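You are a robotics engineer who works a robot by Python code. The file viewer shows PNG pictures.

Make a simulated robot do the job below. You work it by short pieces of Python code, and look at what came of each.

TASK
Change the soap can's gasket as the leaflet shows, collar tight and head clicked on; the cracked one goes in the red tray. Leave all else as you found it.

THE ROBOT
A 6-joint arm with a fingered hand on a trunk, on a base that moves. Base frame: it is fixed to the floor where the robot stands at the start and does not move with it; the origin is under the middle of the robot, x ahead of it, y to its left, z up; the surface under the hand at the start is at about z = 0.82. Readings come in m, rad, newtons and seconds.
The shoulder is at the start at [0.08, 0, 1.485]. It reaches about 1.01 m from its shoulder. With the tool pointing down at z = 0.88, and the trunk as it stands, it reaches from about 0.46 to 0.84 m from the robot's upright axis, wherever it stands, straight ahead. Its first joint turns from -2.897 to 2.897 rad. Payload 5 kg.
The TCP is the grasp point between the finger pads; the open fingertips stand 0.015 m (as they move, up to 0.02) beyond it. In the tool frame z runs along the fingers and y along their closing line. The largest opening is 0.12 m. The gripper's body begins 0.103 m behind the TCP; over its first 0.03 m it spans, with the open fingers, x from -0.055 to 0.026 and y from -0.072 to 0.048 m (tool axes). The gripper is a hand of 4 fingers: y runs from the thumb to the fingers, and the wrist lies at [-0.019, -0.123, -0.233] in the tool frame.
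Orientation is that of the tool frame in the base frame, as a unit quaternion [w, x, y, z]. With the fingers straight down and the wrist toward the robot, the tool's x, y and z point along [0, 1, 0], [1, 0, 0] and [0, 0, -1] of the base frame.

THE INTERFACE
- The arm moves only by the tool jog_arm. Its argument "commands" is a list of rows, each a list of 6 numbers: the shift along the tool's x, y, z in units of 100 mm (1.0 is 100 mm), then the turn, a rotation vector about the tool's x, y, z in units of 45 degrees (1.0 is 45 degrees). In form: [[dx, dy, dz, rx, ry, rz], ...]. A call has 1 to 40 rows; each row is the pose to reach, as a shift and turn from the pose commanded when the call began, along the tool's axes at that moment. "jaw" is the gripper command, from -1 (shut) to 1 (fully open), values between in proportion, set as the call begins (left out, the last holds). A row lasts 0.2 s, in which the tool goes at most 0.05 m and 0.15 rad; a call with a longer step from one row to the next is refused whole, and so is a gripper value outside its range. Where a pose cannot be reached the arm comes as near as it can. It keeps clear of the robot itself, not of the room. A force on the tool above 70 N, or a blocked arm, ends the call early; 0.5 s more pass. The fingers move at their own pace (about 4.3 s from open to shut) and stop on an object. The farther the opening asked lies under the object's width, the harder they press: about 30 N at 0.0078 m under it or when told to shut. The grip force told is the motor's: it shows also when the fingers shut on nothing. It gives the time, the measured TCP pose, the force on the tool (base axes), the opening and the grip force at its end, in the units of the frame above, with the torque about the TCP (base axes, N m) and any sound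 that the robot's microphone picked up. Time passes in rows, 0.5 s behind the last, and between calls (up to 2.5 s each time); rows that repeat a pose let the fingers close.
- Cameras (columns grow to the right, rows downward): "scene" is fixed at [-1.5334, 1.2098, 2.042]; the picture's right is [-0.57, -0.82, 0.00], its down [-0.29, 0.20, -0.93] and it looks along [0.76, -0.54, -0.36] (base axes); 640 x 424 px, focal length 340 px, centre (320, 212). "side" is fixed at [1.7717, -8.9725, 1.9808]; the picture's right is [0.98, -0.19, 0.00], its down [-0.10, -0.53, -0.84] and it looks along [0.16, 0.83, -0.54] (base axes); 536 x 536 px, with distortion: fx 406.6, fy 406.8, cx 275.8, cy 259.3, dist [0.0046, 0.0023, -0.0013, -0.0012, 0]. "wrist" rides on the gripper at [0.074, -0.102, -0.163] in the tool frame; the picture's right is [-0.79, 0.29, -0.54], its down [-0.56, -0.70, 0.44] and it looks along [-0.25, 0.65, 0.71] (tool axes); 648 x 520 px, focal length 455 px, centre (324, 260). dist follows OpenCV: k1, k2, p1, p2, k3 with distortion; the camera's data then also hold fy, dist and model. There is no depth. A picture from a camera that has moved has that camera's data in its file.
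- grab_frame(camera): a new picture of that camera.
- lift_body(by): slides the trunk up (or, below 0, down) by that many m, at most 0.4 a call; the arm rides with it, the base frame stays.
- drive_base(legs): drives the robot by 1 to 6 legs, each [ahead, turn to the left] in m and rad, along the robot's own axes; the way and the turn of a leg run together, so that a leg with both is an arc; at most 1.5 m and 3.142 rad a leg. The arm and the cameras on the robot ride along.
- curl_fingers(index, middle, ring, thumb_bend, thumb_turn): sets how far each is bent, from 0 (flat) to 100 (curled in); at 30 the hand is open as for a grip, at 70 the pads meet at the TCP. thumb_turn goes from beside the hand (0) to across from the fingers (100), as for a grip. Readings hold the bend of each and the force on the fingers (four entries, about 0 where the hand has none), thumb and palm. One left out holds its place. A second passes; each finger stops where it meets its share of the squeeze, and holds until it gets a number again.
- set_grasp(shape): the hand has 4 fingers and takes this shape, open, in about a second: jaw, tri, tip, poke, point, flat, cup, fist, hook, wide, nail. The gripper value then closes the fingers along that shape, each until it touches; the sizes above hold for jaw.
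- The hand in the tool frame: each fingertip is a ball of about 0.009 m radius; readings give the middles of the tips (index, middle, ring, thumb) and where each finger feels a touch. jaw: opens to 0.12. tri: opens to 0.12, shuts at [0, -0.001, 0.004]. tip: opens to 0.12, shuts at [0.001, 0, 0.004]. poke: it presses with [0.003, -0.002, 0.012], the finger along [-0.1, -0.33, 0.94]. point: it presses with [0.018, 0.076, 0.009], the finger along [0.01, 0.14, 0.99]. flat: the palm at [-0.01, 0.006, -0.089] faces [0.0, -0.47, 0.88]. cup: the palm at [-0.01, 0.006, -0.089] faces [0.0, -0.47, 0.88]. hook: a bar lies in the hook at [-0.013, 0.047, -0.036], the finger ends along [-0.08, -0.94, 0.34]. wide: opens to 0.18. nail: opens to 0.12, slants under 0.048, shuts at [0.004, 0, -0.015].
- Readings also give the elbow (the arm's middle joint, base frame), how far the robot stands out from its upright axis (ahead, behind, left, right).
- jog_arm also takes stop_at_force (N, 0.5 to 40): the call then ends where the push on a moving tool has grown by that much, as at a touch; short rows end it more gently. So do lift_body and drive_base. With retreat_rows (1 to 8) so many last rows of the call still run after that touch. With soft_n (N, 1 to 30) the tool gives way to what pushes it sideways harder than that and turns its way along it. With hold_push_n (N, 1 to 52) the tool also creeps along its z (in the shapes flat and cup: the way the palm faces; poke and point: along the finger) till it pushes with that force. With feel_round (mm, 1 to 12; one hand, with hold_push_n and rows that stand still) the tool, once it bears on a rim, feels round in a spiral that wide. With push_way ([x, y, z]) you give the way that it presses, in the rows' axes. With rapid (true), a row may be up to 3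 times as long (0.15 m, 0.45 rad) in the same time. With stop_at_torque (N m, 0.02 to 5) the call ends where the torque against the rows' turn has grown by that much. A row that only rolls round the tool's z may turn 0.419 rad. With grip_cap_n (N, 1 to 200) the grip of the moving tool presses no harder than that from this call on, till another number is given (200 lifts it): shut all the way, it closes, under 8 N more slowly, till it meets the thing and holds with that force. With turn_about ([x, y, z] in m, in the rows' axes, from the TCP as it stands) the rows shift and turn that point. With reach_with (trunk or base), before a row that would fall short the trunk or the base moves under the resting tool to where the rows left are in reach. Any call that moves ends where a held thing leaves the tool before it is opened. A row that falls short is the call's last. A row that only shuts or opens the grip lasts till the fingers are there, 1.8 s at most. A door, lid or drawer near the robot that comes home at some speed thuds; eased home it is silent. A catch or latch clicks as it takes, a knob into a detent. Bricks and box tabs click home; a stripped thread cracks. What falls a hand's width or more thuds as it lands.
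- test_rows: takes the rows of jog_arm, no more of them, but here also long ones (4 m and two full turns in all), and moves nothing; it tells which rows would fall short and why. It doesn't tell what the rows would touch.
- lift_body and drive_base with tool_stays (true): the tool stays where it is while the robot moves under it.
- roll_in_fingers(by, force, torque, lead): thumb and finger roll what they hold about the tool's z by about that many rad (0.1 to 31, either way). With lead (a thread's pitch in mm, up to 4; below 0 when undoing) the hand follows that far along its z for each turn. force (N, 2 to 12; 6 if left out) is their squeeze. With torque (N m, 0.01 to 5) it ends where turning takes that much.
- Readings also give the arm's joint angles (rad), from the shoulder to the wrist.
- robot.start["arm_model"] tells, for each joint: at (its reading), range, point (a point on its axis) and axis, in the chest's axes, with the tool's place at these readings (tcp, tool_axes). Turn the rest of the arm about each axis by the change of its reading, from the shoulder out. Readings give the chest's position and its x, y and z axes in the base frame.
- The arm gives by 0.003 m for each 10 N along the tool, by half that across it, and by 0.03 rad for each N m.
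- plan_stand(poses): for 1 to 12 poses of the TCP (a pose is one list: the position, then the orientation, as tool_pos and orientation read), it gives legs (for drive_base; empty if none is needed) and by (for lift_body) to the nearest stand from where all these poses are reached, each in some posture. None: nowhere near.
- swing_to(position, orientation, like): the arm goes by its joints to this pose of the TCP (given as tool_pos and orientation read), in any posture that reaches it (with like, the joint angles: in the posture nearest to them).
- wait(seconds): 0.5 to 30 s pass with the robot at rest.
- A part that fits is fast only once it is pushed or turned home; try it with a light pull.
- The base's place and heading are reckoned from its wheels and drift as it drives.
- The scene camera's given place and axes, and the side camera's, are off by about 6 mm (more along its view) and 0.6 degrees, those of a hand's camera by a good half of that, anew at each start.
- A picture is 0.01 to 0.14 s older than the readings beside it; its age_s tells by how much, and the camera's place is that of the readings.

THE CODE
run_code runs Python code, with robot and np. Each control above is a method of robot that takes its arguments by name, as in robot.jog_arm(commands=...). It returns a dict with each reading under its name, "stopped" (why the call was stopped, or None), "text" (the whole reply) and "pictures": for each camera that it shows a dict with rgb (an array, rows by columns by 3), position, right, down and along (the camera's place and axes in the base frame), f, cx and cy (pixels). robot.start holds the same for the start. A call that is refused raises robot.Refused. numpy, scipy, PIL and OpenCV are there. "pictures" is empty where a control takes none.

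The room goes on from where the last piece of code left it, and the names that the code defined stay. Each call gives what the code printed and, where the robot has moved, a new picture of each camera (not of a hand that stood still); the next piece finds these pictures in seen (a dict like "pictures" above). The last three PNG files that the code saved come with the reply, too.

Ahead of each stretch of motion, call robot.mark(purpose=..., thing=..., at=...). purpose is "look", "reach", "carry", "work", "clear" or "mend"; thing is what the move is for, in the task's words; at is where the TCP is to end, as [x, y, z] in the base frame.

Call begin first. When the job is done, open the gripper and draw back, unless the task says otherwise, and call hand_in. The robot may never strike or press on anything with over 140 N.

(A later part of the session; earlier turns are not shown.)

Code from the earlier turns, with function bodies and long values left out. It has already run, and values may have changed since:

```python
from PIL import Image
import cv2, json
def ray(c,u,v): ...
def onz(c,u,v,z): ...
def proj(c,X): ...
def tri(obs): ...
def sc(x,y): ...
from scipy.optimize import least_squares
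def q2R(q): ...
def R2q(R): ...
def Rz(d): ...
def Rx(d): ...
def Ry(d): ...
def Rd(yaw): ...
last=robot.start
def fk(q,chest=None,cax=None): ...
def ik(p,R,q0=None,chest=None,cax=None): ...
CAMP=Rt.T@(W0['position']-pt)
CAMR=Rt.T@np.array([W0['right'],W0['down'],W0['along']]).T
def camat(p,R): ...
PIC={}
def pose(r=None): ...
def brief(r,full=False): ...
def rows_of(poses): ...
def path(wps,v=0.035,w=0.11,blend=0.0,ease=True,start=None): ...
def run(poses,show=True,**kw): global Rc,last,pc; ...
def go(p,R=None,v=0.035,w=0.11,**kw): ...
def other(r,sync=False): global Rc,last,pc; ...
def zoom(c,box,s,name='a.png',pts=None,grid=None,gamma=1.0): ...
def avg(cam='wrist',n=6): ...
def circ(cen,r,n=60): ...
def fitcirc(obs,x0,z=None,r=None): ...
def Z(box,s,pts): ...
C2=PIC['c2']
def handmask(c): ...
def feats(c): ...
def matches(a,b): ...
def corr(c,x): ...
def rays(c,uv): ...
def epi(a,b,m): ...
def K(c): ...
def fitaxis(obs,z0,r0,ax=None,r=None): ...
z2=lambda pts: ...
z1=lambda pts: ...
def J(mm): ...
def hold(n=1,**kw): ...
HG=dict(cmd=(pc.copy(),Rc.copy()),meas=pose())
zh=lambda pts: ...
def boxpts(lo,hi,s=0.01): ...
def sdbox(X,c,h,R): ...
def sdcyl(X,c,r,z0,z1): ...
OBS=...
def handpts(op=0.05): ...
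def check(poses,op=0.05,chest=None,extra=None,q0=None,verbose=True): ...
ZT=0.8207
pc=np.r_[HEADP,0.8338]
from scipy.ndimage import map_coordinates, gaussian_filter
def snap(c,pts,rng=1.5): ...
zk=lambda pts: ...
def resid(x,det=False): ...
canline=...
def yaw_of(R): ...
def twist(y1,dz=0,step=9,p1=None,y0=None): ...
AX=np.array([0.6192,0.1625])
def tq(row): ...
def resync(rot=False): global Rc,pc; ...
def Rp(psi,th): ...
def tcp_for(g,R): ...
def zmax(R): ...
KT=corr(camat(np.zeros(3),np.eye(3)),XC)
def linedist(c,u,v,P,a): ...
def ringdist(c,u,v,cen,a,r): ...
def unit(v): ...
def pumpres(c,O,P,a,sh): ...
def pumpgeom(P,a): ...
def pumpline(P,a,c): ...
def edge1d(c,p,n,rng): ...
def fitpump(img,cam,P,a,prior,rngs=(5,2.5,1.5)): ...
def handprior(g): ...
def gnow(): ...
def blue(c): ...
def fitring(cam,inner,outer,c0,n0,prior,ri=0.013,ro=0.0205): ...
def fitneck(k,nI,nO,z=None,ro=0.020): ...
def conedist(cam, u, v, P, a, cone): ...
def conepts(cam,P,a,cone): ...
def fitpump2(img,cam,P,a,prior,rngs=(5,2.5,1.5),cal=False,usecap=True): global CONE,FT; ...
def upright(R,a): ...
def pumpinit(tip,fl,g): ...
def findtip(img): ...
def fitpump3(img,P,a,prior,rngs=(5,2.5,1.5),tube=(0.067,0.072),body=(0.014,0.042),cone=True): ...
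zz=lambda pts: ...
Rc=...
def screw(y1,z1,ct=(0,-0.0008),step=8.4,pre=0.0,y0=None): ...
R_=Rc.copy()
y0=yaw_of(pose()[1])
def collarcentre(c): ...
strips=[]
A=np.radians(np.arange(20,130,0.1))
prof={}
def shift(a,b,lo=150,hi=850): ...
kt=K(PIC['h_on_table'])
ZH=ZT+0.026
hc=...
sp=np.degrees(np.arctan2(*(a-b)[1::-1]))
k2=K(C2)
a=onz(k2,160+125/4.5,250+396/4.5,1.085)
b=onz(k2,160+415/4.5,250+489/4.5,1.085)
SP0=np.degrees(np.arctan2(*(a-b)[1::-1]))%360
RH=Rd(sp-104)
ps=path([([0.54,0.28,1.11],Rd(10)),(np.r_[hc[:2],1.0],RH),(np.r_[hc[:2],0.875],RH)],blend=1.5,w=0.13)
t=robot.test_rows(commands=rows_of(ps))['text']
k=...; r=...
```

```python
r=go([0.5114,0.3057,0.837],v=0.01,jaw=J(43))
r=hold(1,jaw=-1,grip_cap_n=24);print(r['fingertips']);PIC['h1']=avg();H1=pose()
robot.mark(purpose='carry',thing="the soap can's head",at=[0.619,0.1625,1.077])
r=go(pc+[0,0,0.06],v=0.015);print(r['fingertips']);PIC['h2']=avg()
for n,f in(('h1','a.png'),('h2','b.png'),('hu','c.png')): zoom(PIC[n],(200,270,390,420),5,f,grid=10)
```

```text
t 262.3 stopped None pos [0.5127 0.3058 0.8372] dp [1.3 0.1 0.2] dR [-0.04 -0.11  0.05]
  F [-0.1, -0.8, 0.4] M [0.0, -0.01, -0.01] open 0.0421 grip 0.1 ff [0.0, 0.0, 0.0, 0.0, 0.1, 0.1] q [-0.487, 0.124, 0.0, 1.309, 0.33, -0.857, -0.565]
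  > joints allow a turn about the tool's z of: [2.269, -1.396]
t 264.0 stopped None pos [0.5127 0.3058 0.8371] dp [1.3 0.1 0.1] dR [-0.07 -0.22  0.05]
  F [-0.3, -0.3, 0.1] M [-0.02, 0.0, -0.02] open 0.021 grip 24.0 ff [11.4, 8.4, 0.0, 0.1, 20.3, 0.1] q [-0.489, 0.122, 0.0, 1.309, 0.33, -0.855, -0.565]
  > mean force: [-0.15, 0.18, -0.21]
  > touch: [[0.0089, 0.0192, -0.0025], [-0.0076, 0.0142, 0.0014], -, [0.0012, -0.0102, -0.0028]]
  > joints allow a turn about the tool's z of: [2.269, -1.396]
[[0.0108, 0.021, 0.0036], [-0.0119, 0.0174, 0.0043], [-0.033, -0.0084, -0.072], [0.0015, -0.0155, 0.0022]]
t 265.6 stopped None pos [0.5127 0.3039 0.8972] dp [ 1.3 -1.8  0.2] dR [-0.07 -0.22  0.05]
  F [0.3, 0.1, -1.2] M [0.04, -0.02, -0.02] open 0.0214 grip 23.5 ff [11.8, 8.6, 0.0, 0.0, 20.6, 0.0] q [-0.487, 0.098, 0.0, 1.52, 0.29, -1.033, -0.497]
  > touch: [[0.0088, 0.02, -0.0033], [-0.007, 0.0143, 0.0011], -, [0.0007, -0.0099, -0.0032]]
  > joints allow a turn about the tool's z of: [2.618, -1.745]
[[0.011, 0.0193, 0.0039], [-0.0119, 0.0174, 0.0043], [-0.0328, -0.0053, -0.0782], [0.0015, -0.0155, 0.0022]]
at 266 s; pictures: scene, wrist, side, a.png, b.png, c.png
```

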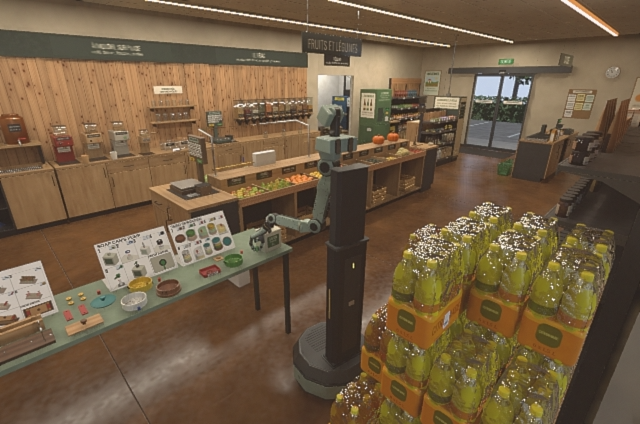

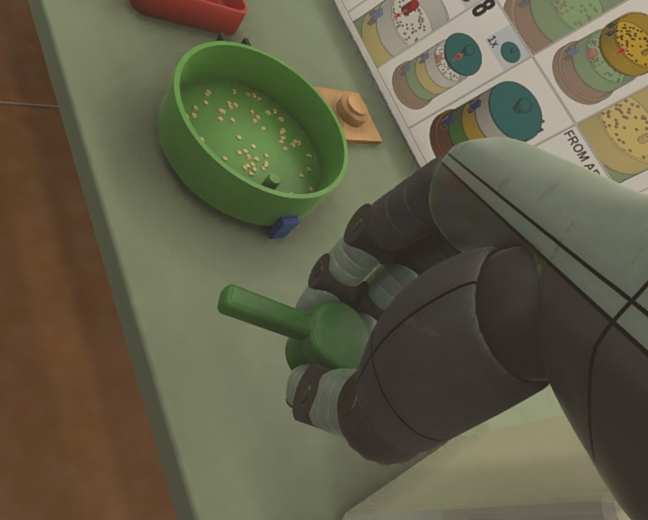

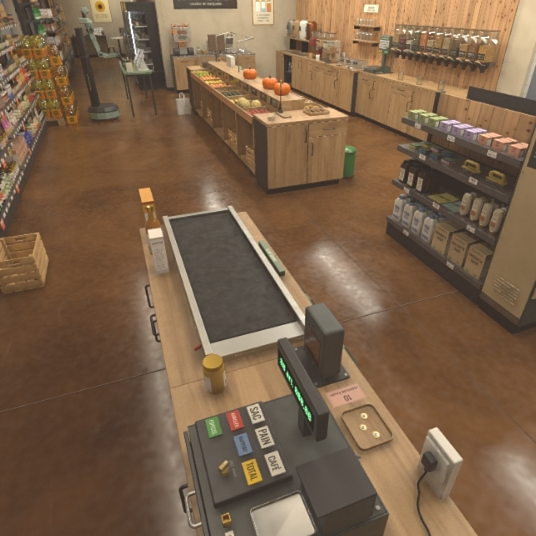

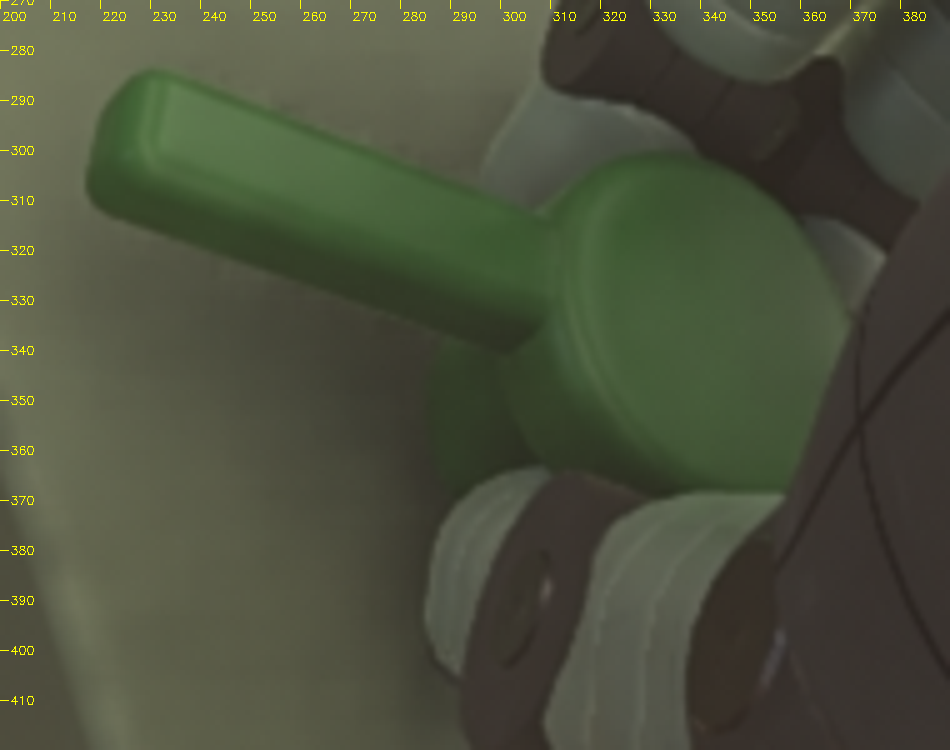

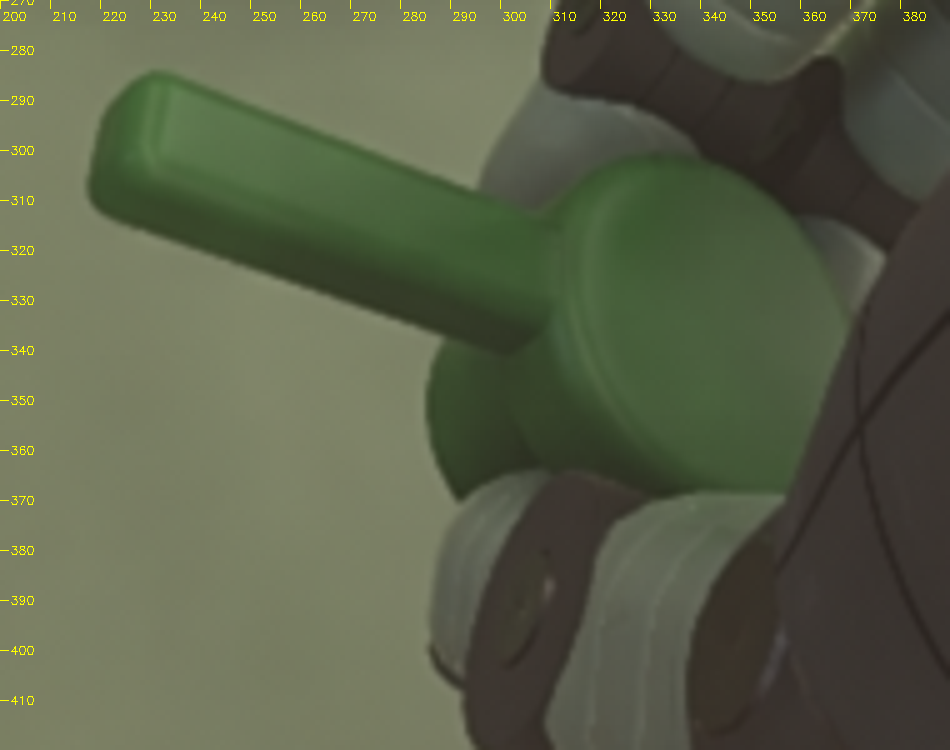

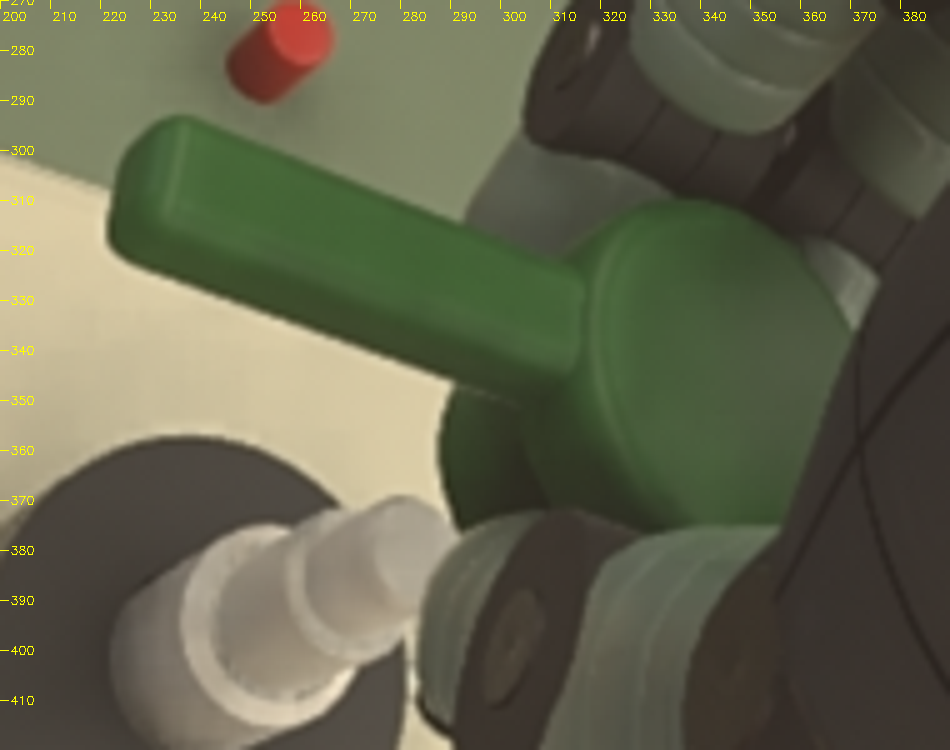

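```python
def headfit(c,z,c0):
    cen=np.r_[c0,z]
    for rng in (3,1.5):
        pts=[]
        for a in np.radians(np.arange(55,185,12)):
            N=np.array([np.cos(a),np.sin(a),0]);p=proj(KT,cen+0.0162*N)
            if p[0]>368 or p[1]>330: continue
            pts.append(edge1d(c,p,unit(proj(KT,cen+0.0163*N)-p),rng)[0])
        sk=[]
        for a in np.radians(np.arange(-50,1,10)):
            N=np.array([np.cos(a),np.sin(a),0]);X=cen+[0,0,0.026];p=proj(KT,X+0.013*N);sk.append(edge1d(c,p,unit(proj(KT,X+0.0131*N)-p),rng)[0])
        f=lambda x:np.r_[[np.linalg.norm(onz(KT,u,v,z)[:2]-x)-0.0162 for u,v in pts],[np.linalg.norm(onz(KT,u,v,z+0.026)[:2]-x)-0.013 for u,v in sk]]*1000
        s=least_squares(f,cen[:2],loss='soft_l1',f_scale=0.2);cen[:2]=s.x
    return cen,s.fun.round(1)
p,R=HG['meas'];print('by axis',R.T@(np.r_[AX,1.087]-p))
a=headfit(PIC['hg'],-0.0131,[0,-0.001]);b=headfit(PIC['h2'],-0.0098,[0.001,0.005]);print(a,b)
HT=b[0]
zoom(PIC['h2'],(200,270,390,420),5,'b.png',pts=np.r_[proj(KT,circ(HT,0.0162)),proj(KT,circ(HT+[0,0,0.026],0.013))])
def spoutdir(p1,p2,z): d=onz(KT,*p1,z)-onz(KT,*p2,z);return np.degrees(np.arctan2(d[1],d[0]))
s0=spoutdir(*snap(PIC['hg'],Z((180,250),4,[(250,191),(430,254)]))[:2],-0.0115);s1=spoutdir(*snap(PIC['h2'],Z((200,270),5,[(210,87),(450,180)])),-0.0082);print(s0,s1)
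RH2=Rd(85+(s1-s0))
axy=AX-(RH2@HT)[:2]
ps=path([(np.r_[pc[:2],1.02],Rc),([0.55,0.26,1.115],Rd(70)),(np.r_[axy,1.125],RH2),(np.r_[axy,1.112],RH2)],blend=1.2)
check(ps,0.03,extra=(circ(HT+[0,0,0.026],0.013,12),0));t=robot.test_rows(commands=rows_of(ps))['text'];print(t)
if t.startswith('every') and abs(s1-s0)<6:
    r=run(ps);print(r['fingertips']);PIC['h3']=avg();k=K(PIC['h3']);p,R=pose();b=headfit(PIC['h3'],-0.0098,HT[:2]);print(b);c_=p+R@b[0]
    zoom(k,(170,280,390,470),5,'a.png',grid=10,pts=np.r_[proj(k,circ(np.r_[c_[:2],1.024],0.0262)),proj(k,circ(np.r_[c_[:2],1.074],0.0054,20)),proj(k,circ(np.r_[c_[:2],1.061],0.0078,20)),proj(k,circ(c_,0.0162))])
```

```text
by axis [-0.0002 -0.0007 -0.0129]
(array([-0.0008,  0.0011, -0.0131]), array([ 0.1,  0.1,  0.1, -0. , -0.2, -0.7,  0. , -0. , -0.1,  0.1, -0.2, -0.1])) (array([ 0.0001,  0.0071, -0.0098]), array([ 0. , -0.6,  0.2,  0.2,  0.2,  0. , -0.2,  0.1,  0.1,  0. ,  0. , -0.1, -0.1]))
-13.835793041418537 -13.932037388152933
n 13 ik err 0.0 qmin [-0.49  0.1   0.    1.56  0.26 -1.89 -1.15] qmax [-0.06  0.51  0.    1.87  0.68 -1.08 -0.43] maxstep 0.1
   {('hand', 'can'): (0.017, 0), ('hand', 'stem'): (0.024, 12), ('held', 'stem'): (0.021, 12)}
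every row is in reach
fingertips at the last pose, as now bent (base frame): [[0.609, 0.176, 1.108], [0.632, 0.171, 1.108], [0.651, 0.146, 1.19], [0.616, 0.14, 1.11]]
t 268.6 stopped None pos [0.6184 0.1562 1.1133] dp [-0.2673  0.762   1.3   ] dR [ 0.23  0.1  -0.29]
  F [-0.5, 0.2, -0.2] M [0.01, -0.02, -0.05] open 0.0213 grip 23.7 ff [11.9, 9.7, 0.1, 0.0, 19.2, 0.1] q [-0.054, 0.503, 0.0, 1.566, 0.681, -1.88, -1.145]
  > touch: [[0.0093, 0.0175, -0.0021], [-0.0084, 0.014, 0.0023], -, [-0.0003, -0.0109, -0.0027]]
  > joints allow a turn about the tool's z of: [2.443, -0.349]
[[0.011, 0.0193, 0.0039], [-0.0125, 0.0167, 0.0028], [-0.033, -0.005, -0.078], [0.0001, -0.0166, 0.0021]]
(array([-0.0003,  0.0074, -0.0098]), array([ 0.1,  0.2,  0. ,  0. ,  0. , -0.5,  0.5,  0.3,  0.2,  0.1, -0. , -0.2, -0.3]))
at 269 s; pictures: scene, wrist, side, b.png, a.png
```

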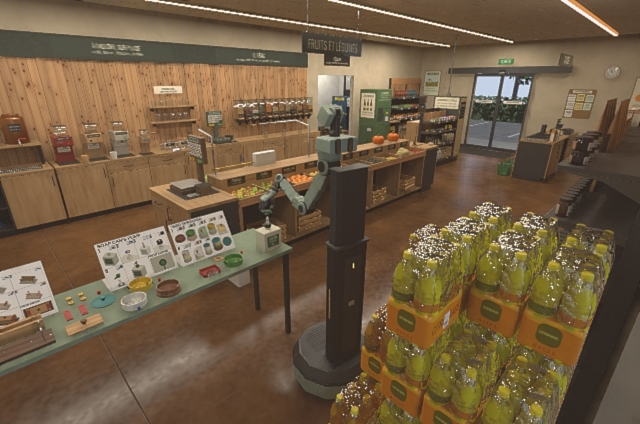

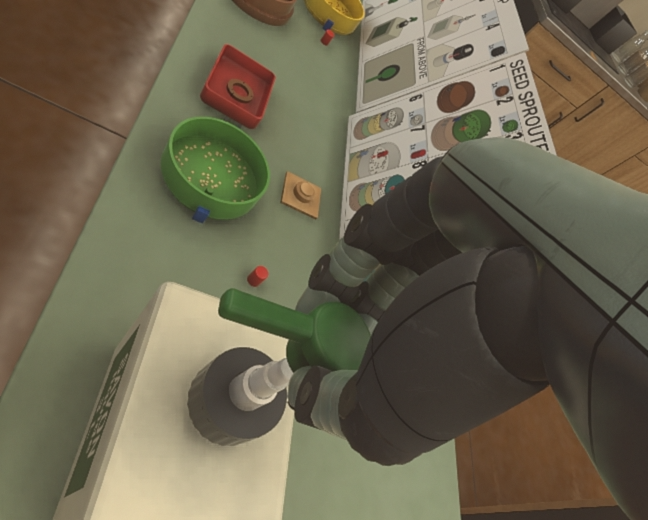

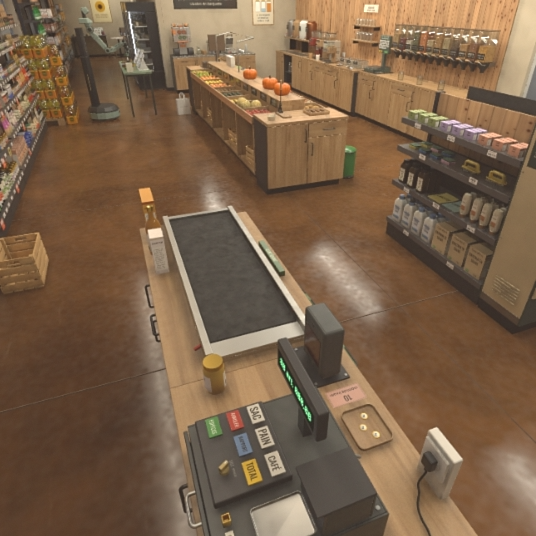

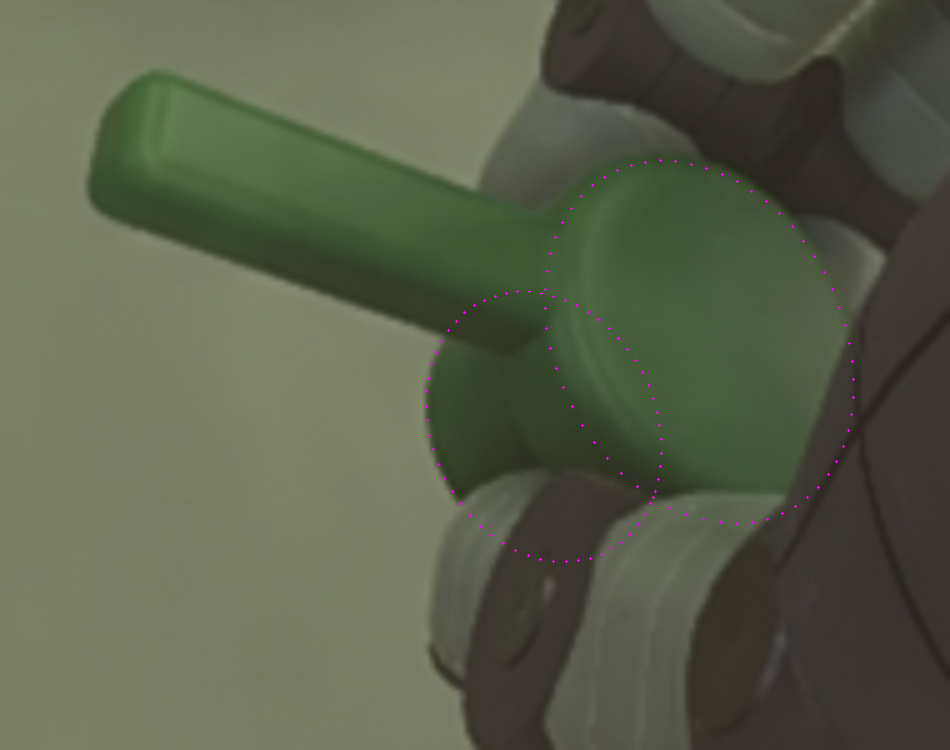

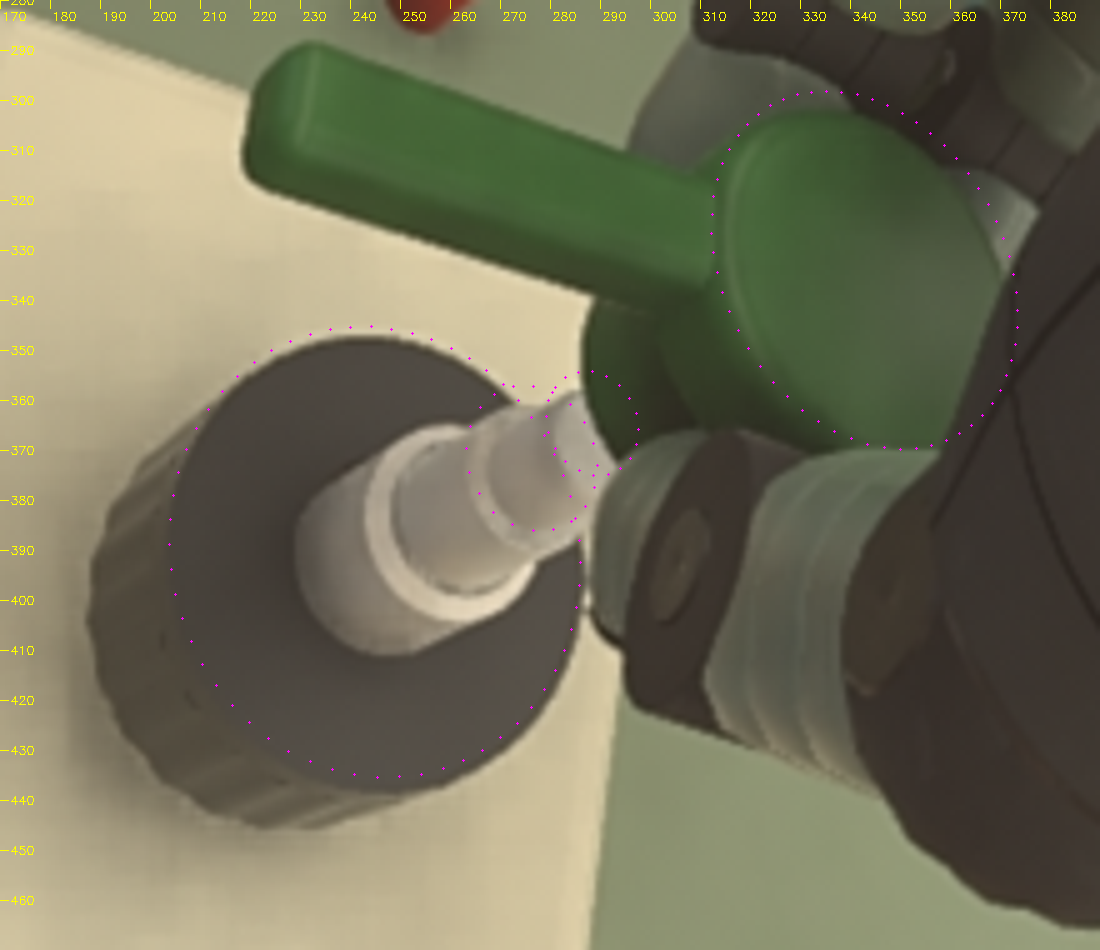

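```python
def picpose(c):
    M=np.array([c['right'],c['down'],c['along']]).T;R=M@CAMR.T;U,_,Vt=np.linalg.svd(R);R=U@Vt;return np.array(c['position'])-R@CAMP,R
p,R=picpose(PIC['h3']);print(p,pose()[0],pc)
k=K(PIC['h3']);zz=lambda pts:snap(PIC['h3'],Z((170,280),5,pts),1.0)
co=fitcirc([(k,zz([(260,372),(310,344),(360,336),(420,344),(480,372),(585,600),(570,670),(520,745),(450,786)]))],[0.62,0.16,1.024,0.026],z=1.024,r=0.0262)
s2=fitcirc([(k,zz([(445,424),(400,440),(372,478),(364,520),(378,575),(420,615),(460,623),(505,608),(530,578)]))],[0.62,0.16,1.042,0.011],z=1.042,r=0.0108)
s3=fitcirc([(k,zz([(520,404),(485,420),(468,460),(478,515),(505,546),(540,556),(570,546)]))],[0.62,0.16,1.061,0.008],z=1.061,r=0.0078)
print(co,s2,s3);hb=p+R@(b[0]+[0,0,0.026]);print('head bottom',hb)
# the same in the picture where the head still sat on the stem
pg,Rg=picpose(PIC['hg']);kg=K(PIC['hg'])
cg=fitcirc([(kg,snap(PIC['hg'],Z((180,250),4,[(235,385),(280,355),(450,738),(420,749),(320,470),(296,520),(310,580),(350,620)]))[:4])],[0.62,0.16,1.024,0.026],z=1.024,r=0.0262)
print(cg,pg+Rg@(a[0]+[0,0,0.026]))
zoom(k,(170,280,390,470),5,'a.png',grid=10,pts=np.r_[proj(k,circ(np.r_[hb[:2],1.024],0.0262)),proj(k,circ(np.r_[hb[:2],1.042],0.0108,30)),proj(k,circ(np.r_[hb[:2],1.074],0.0054,20)),proj(k,circ(np.r_[hb[:2],1.061],0.0078,20)),proj(k,circ(hb,0.013)),proj(k,circ(hb+[0,0,0.026],0.0162))])
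```

```text
[0.6181 0.1541 1.1128] [0.6184 0.1562 1.1133] [0.6187 0.1554 1.112 ]
(array([0.6204, 0.1625, 1.024 , 0.0262]), 0.251) (array([0.6203, 0.1615, 1.042 , 0.0108]), 0.16) (array([0.6202, 0.1613, 1.061 , 0.0078]), 0.321)
head bottom [0.619  0.1616 1.0967]
(array([0.6185, 0.1597, 1.024 , 0.0262]), 0.123) [0.6191 0.1608 1.0611]
at 269 s; pictures: a.png
```

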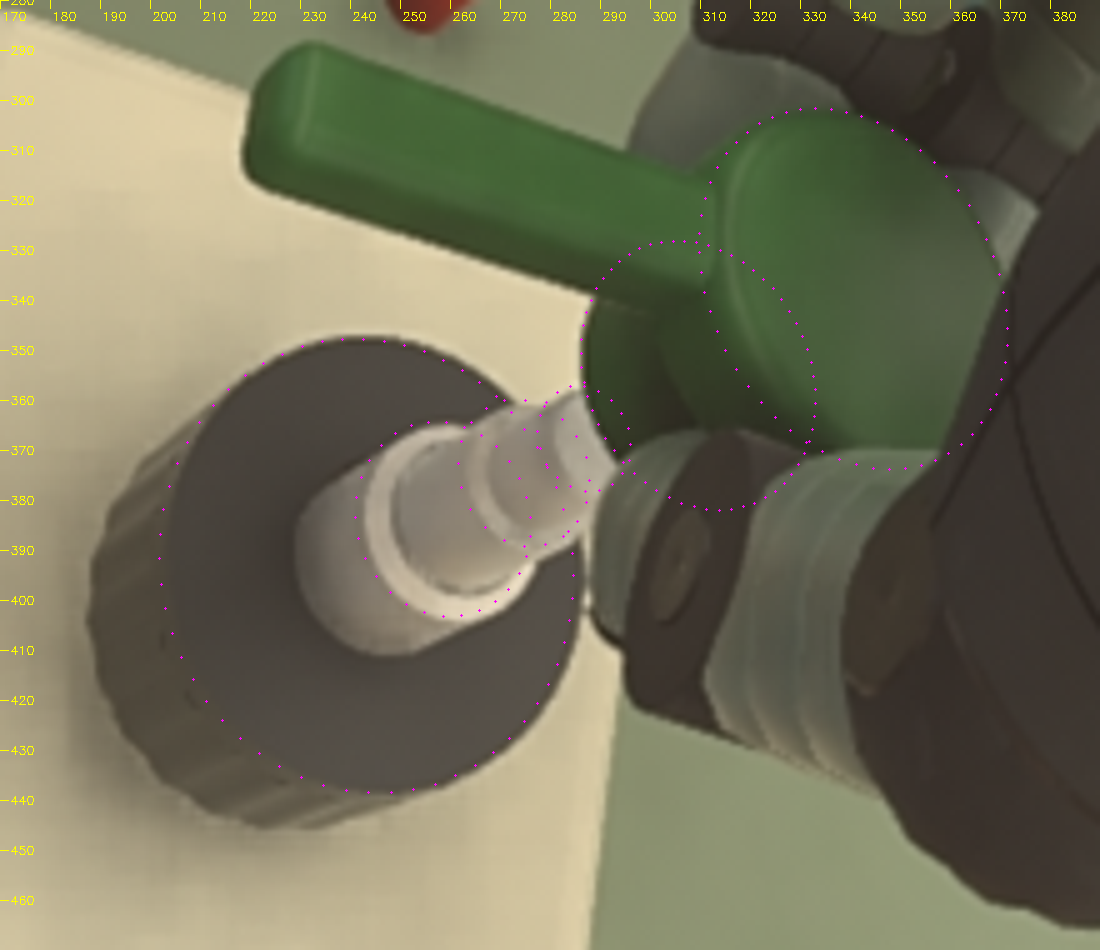

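```python
d=np.array([0.0013,0.0002,0]);keep=(pc.copy(),Rc.copy())
ps=[(pc+d*min(1,z/0.01)+[0,0,-z],Rc) for z in np.r_[np.arange(0.004,0.019,0.0048),np.arange(0.020,0.0385,0.0015)]]
r=run(ps,stop_at_force=4);print(r['fingertips'])
if r['stopped']: resync();Rc=keep[1]
PIC['h4']=avg();p,R=picpose(PIC['h4']);print(pc,'head bottom',p+R@(b[0]+[0,0,0.026]))
zoom(PIC['h4'],(190,270,390,450),5,'a.png',grid=10);zoom(PIC['hg'],(190,270,390,450),5,'b.png',grid=10)
```

```text
t 271.2 stopped stopped in row 11: the force on the tool changed by as much as was asked; the commanded pose now lies on the row's line, as far along as the tool got pos [0.6188 0.1548 1.0877] dp [0. 0. 0.] dR [0. 0. 0.]
  F [0.3, 0.1, 1.1] M [0.03, 0.01, 0.0] open 0.0207 grip 24.1 ff [15.2, 14.3, 0.0, 0.0, 19.5, 0.0] q [-0.056, 0.487, 0.0, 1.518, 0.667, -1.827, -1.187]
  > touch: [[0.0075, 0.0165, 0.0], [-0.0057, 0.0131, 0.0029], -, [0.0009, -0.0115, -0.0029]]
  > joints allow a turn about the tool's z of: [2.618, -0.349]
  > stopped in row 11: the force on the tool changed by as much as was asked; the commanded pose now lies on the row's line, as far along as the tool got
[[0.0099, 0.0196, 0.0045], [-0.0109, 0.0159, 0.004], [-0.033, -0.005, -0.078], [0.0006, -0.0155, 0.0022]]
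[0.62   0.1556 1.088 ] head bottom [0.6207 0.1614 1.0726]
at 271 s; pictures: scene, wrist, side, a.png, b.png
```

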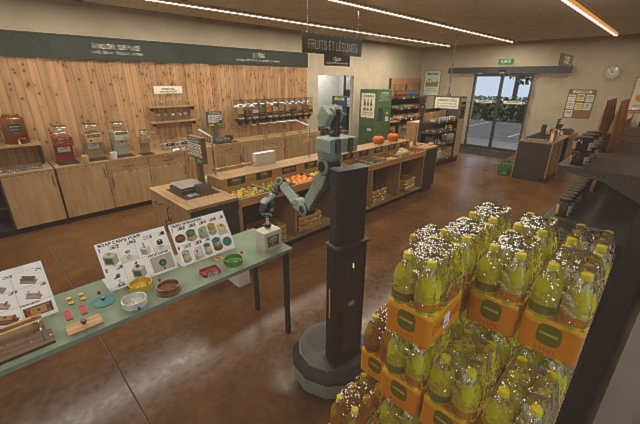

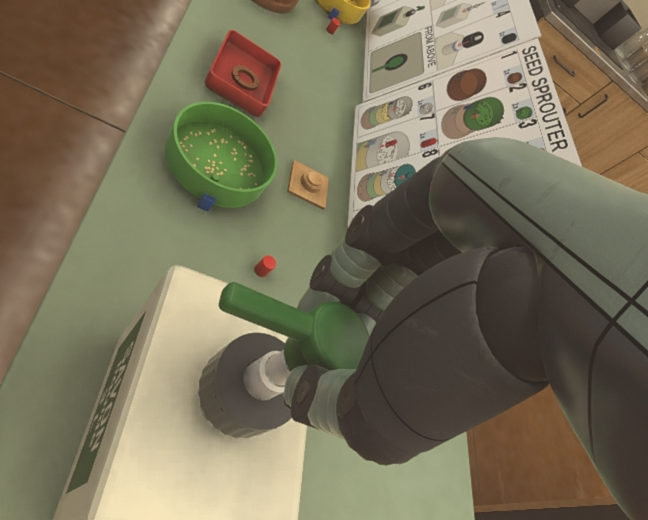

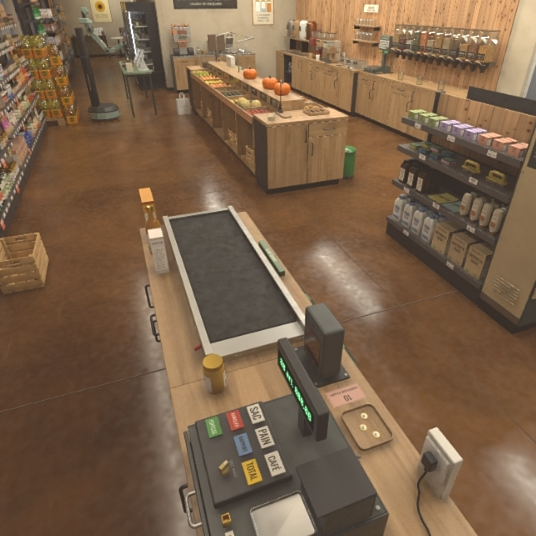

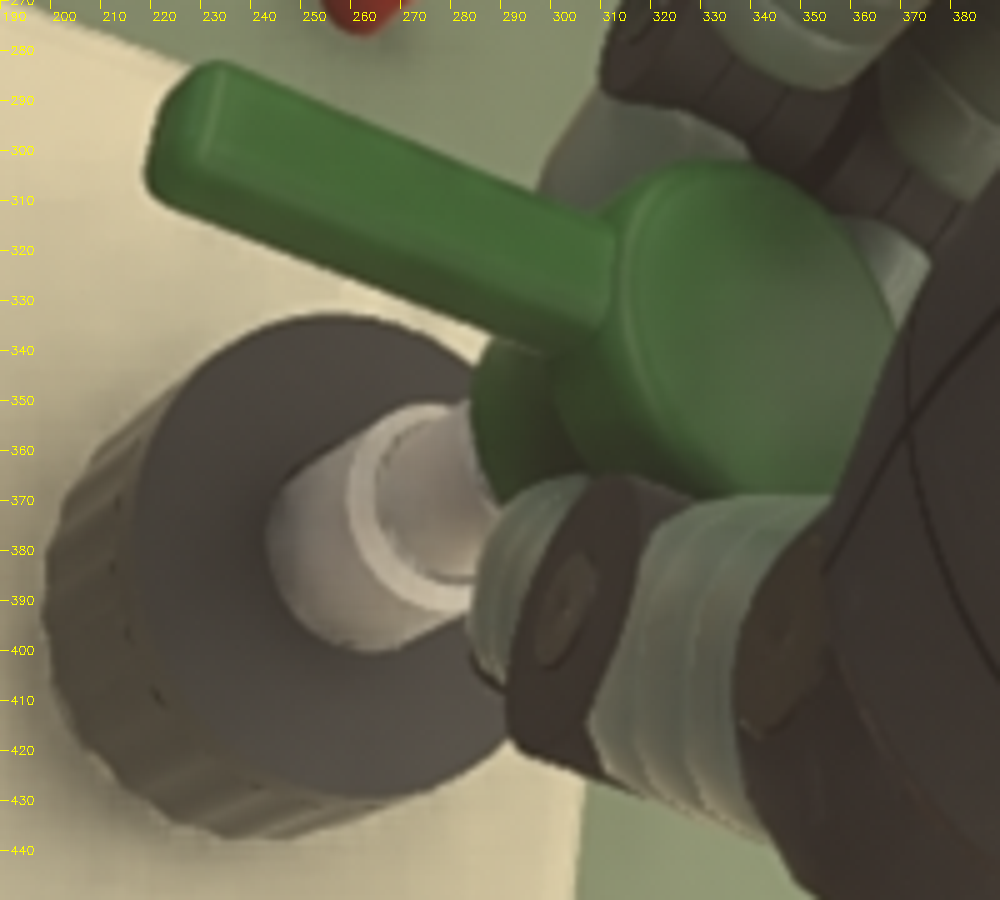

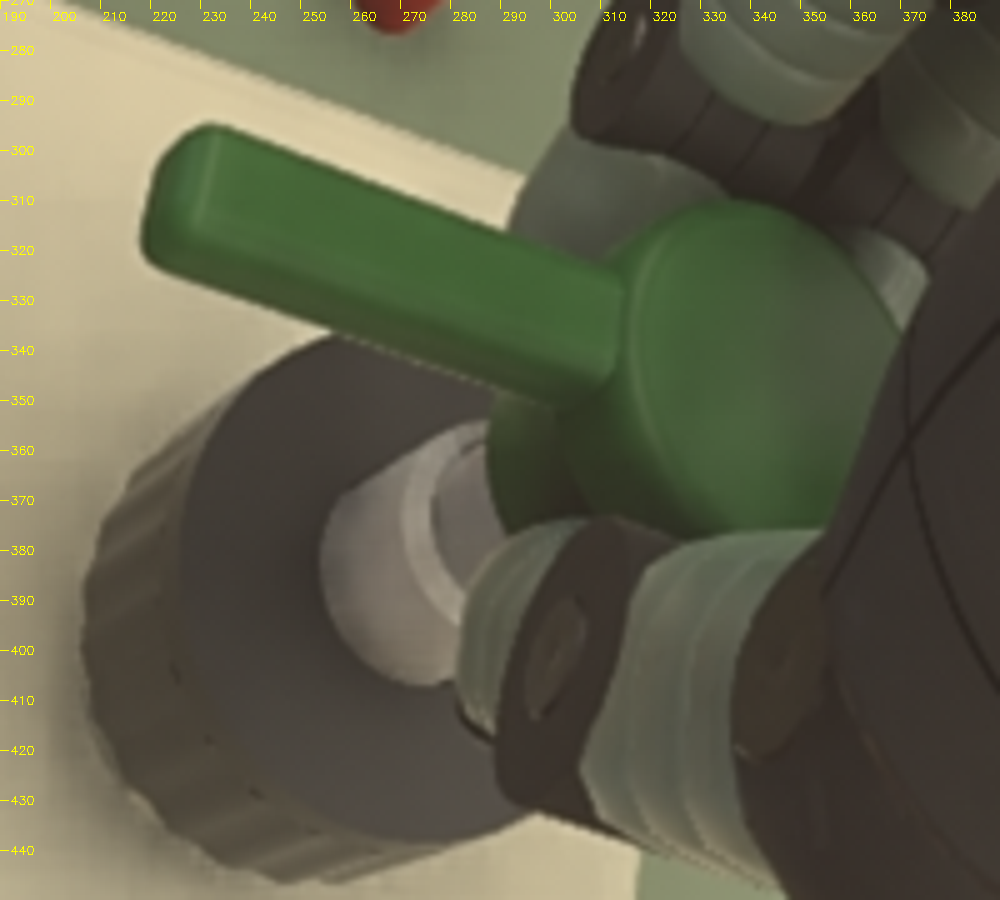

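```python
k=K(PIC['h4']);p,R=picpose(PIC['h4']);zz=lambda pts:snap(PIC['h4'],Z((190,270),5,pts),1.0)
co=fitcirc([(k,zz([(220,350),(270,322),(330,313),(390,322),(450,350),(500,745),(450,778),(390,798)]))],[0.62,0.16,1.024,0.026],z=1.024,r=0.0262)
s2=fitcirc([(k,zz([(425,403),(385,418),(356,455),(347,500),(360,555),(400,598),(445,612)]))],[0.62,0.16,1.042,0.011],z=1.042,r=0.0108)
print(co,s2)
def head2(c,top,bot,zb):
    k=K(c);t=fitcirc([(k,top)],[0.62,0.16,0,0.016],z=zb+0.026,r=0.0162);bb=fitcirc([(k,bot)],[0.62,0.16,0,0.013],z=zb,r=0.013);return t,bb
print('h4',head2(PIC['h4'],zz([(720,159),(770,170),(820,205),(860,255),(890,320)]),zz([(488,342),(474,370),(470,410),(478,455),(498,497)]),1.0726))
z2=lambda pts:snap(PIC['hg'],Z((190,270),5,pts),1.0)
print('hg',head2(PIC['hg'],z2([(735,199),(780,208),(830,240),(870,285),(898,330)]),z2([(495,397),(487,425),(486,460),(494,495),(505,522)]),1.061))
print('hg collar',fitcirc([(kg,z2([(240,385),(280,355),(320,338),(530,815),(480,836),(430,845)]))],[0.62,0.16,1.024,0.026],z=1.024,r=0.0262),fitcirc([(kg,z2([(480,421),(440,433),(410,470),(402,515),(415,572),(445,612)]))],[0.62,0.16,1.042,0.011],z=1.042,r=0.0108))
z3=lambda pts:snap(PIC['h3'],Z((170,280),5,pts),1.0)
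print('h3',head2(PIC['h3'],z3([(820,110),(870,122),(920,155),(965,210),(995,270)]),z3([(595,300),(584,335),(583,375),(595,425),(612,458)]),1.0967))
```

```text
(array([0.62  , 0.1622, 1.024 , 0.0262]), 0.354) (array([0.62  , 0.1613, 1.042 , 0.0108]), 0.175)
h4 ((array([0.6204, 0.1611, 1.0986, 0.0162]), 0.094), (array([0.6199, 0.1602, 1.0726, 0.013 ]), 0.123))
hg ((array([0.6193, 0.1613, 1.087 , 0.0162]), 0.13), (array([0.6196, 0.1612, 1.061 , 0.013 ]), 0.049))
hg collar (array([0.6187, 0.16  , 1.024 , 0.0262]), 0.174) (array([0.619 , 0.1605, 1.042 , 0.0108]), 0.036)
h3 ((array([0.6188, 0.1614, 1.1227, 0.0162]), 0.326), (array([0.6191, 0.1609, 1.0967, 0.013 ]), 0.057))
at 271 s; pictures: none, as the robot has not moved
```

```python
robot.mark(purpose='work',thing="the soap can's head",at=[0.62,0.1565,1.077])
keep=(pc.copy(),Rc.copy())
r=hold(8,hold_push_n=20,feel_round=4);print(r['fingertips'])
resync(True);PIC['h5']=avg();p,R=picpose(PIC['h5']);print(pc,p,'head bottom',p+R@(b[0]+[0,0,0.026]))
zoom(PIC['h5'],(190,270,390,450),5,'a.png',grid=10)
```

```text
t 279.2 stopped stopped in row 8: it sank and bears again, or is held from two sides; the commanded pose is now the measured one pos [0.621  0.1579 1.0736] dp [0. 0. 0.] dR [0. 0. 0.]
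  F [-2.4, -2.7, 4.1] M [0.09, -0.01, 0.06] open 0.0208 grip 23.5 ff [12.8, 11.1, 0.1, 0.0, 22.5, 0.0] q [-0.049, 0.482, 0.0, 1.47, 0.689, -1.787, -1.225]
  > mean force: [-0.08, 0.18, 5.42]
  > touch: [[0.0084, 0.0159, 0.0005], [-0.007, 0.0125, 0.0028], -, [0.001, -0.0098, -0.0016]]
  > joints allow a turn about the tool's z of: [2.793, -0.524]
  > the tool went since the first touch: [0.0017, 0.0028, -0.0144]
  > heard: snap
  > stopped in row 8: it sank and bears again, or is held from two sides; the commanded pose is now the measured one
[[0.0107, 0.0196, 0.004], [-0.012, 0.0158, 0.0036], [-0.033, -0.005, -0.078], [0.0006, -0.0155, 0.0022]]
[0.6231 0.1596 1.0714] [0.6217 0.1559 1.0737] head bottom [0.6225 0.1638 1.0577]
at 279 s; pictures: scene, wrist, side, a.png
```

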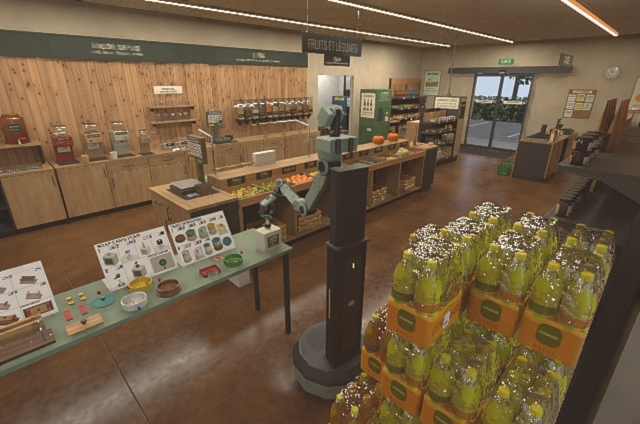

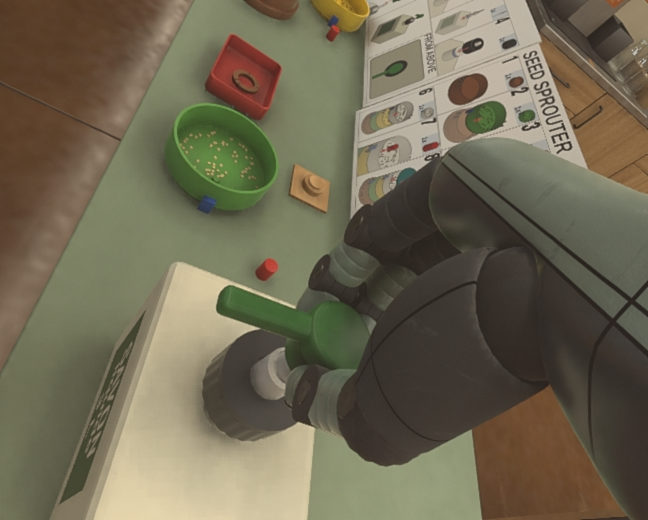

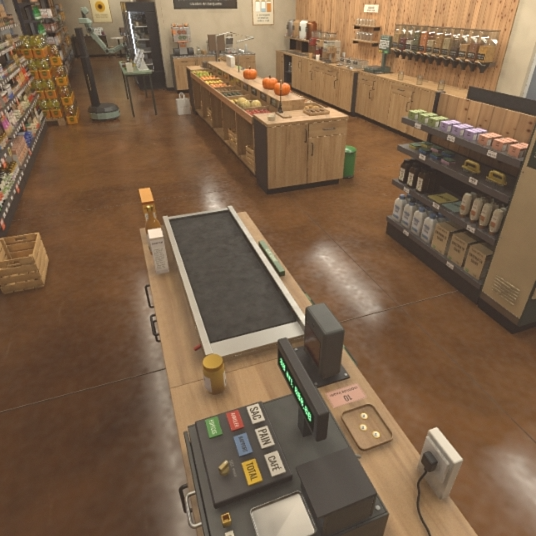

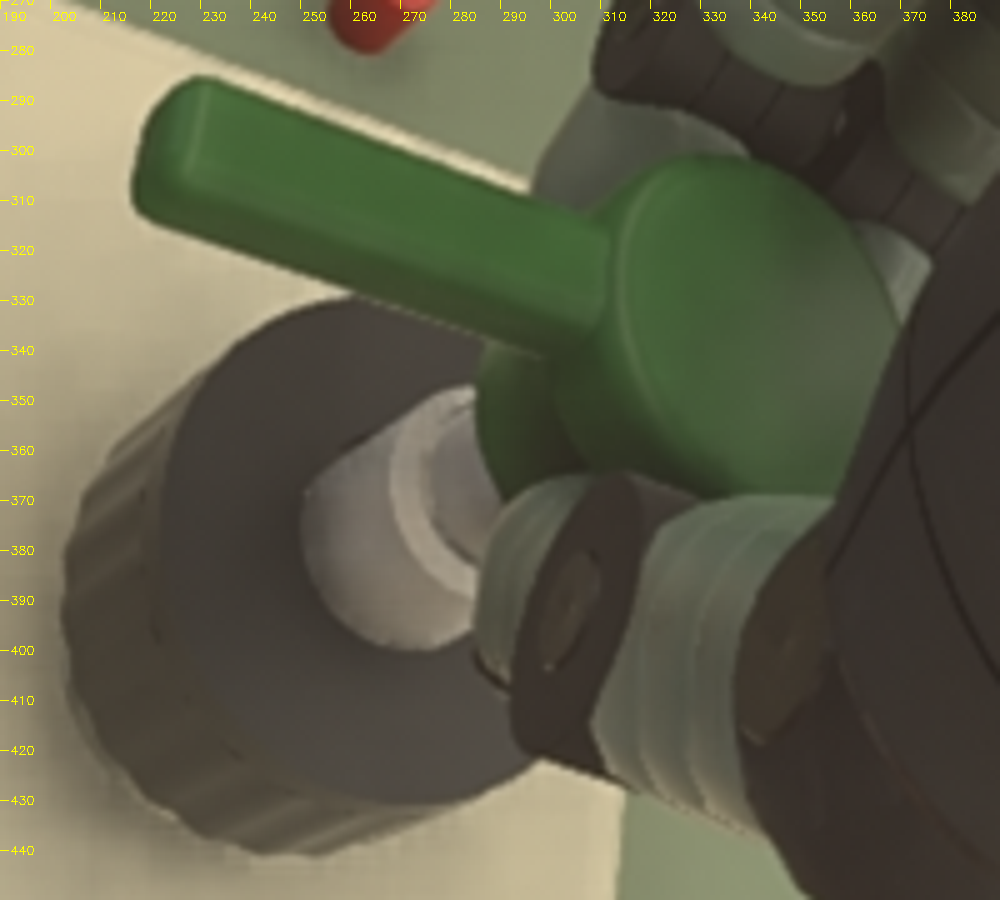

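```python
f0=np.mean([robot.grab_frame(camera='wrist').get('ft_force',last['ft_force']) for i in range(1)],0);print(f0)
z0=picpose(PIC['h5'])[0][2]
d=np.array([-0.0005,-0.0006,0])
r=run([(pc+d*min(1,z/0.002)+[0,0,z],Rc) for z in np.arange(0.0007,0.0071,0.0007)],stop_at_force=7)
if r['stopped']: resync(True)
PIC['h6']=avg();print(picpose(PIC['h6'])[0][2]-z0)
zoom(PIC['h6'],(190,270,390,450),5,'a.png',grid=10)
```

```text
[-2.4 -2.7  4.1]
t 281.9 stopped stopped in row 10: the force on the tool changed by as much as was asked; the commanded pose now lies on the row's line, as far along as the tool got pos [0.6218 0.158  1.0741] dp [0. 0. 0.] dR [0. 0. 0.]
  F [-1.7, -1.7, -1.4] M [-0.04, -0.01, 0.01] open 0.0199 grip 23.9 ff [13.0, 10.8, 0.0, 0.0, 21.0, 0.0] q [-0.049, 0.48, 0.0, 1.477, 0.688, -1.792, -1.222]
  > touch: [[0.0077, 0.0168, -0.0001], [-0.0071, 0.0129, 0.0018], -, [0.0008, -0.0097, -0.002]]
  > joints allow a turn about the tool's z of: [2.793, -0.524]
  > stopped in row 10: the force on the tool changed by as much as was asked; the commanded pose now lies on the row's line, as far along as the tool got
0.001549707273346801
at 282 s; pictures: scene, wrist, side, a.png
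```

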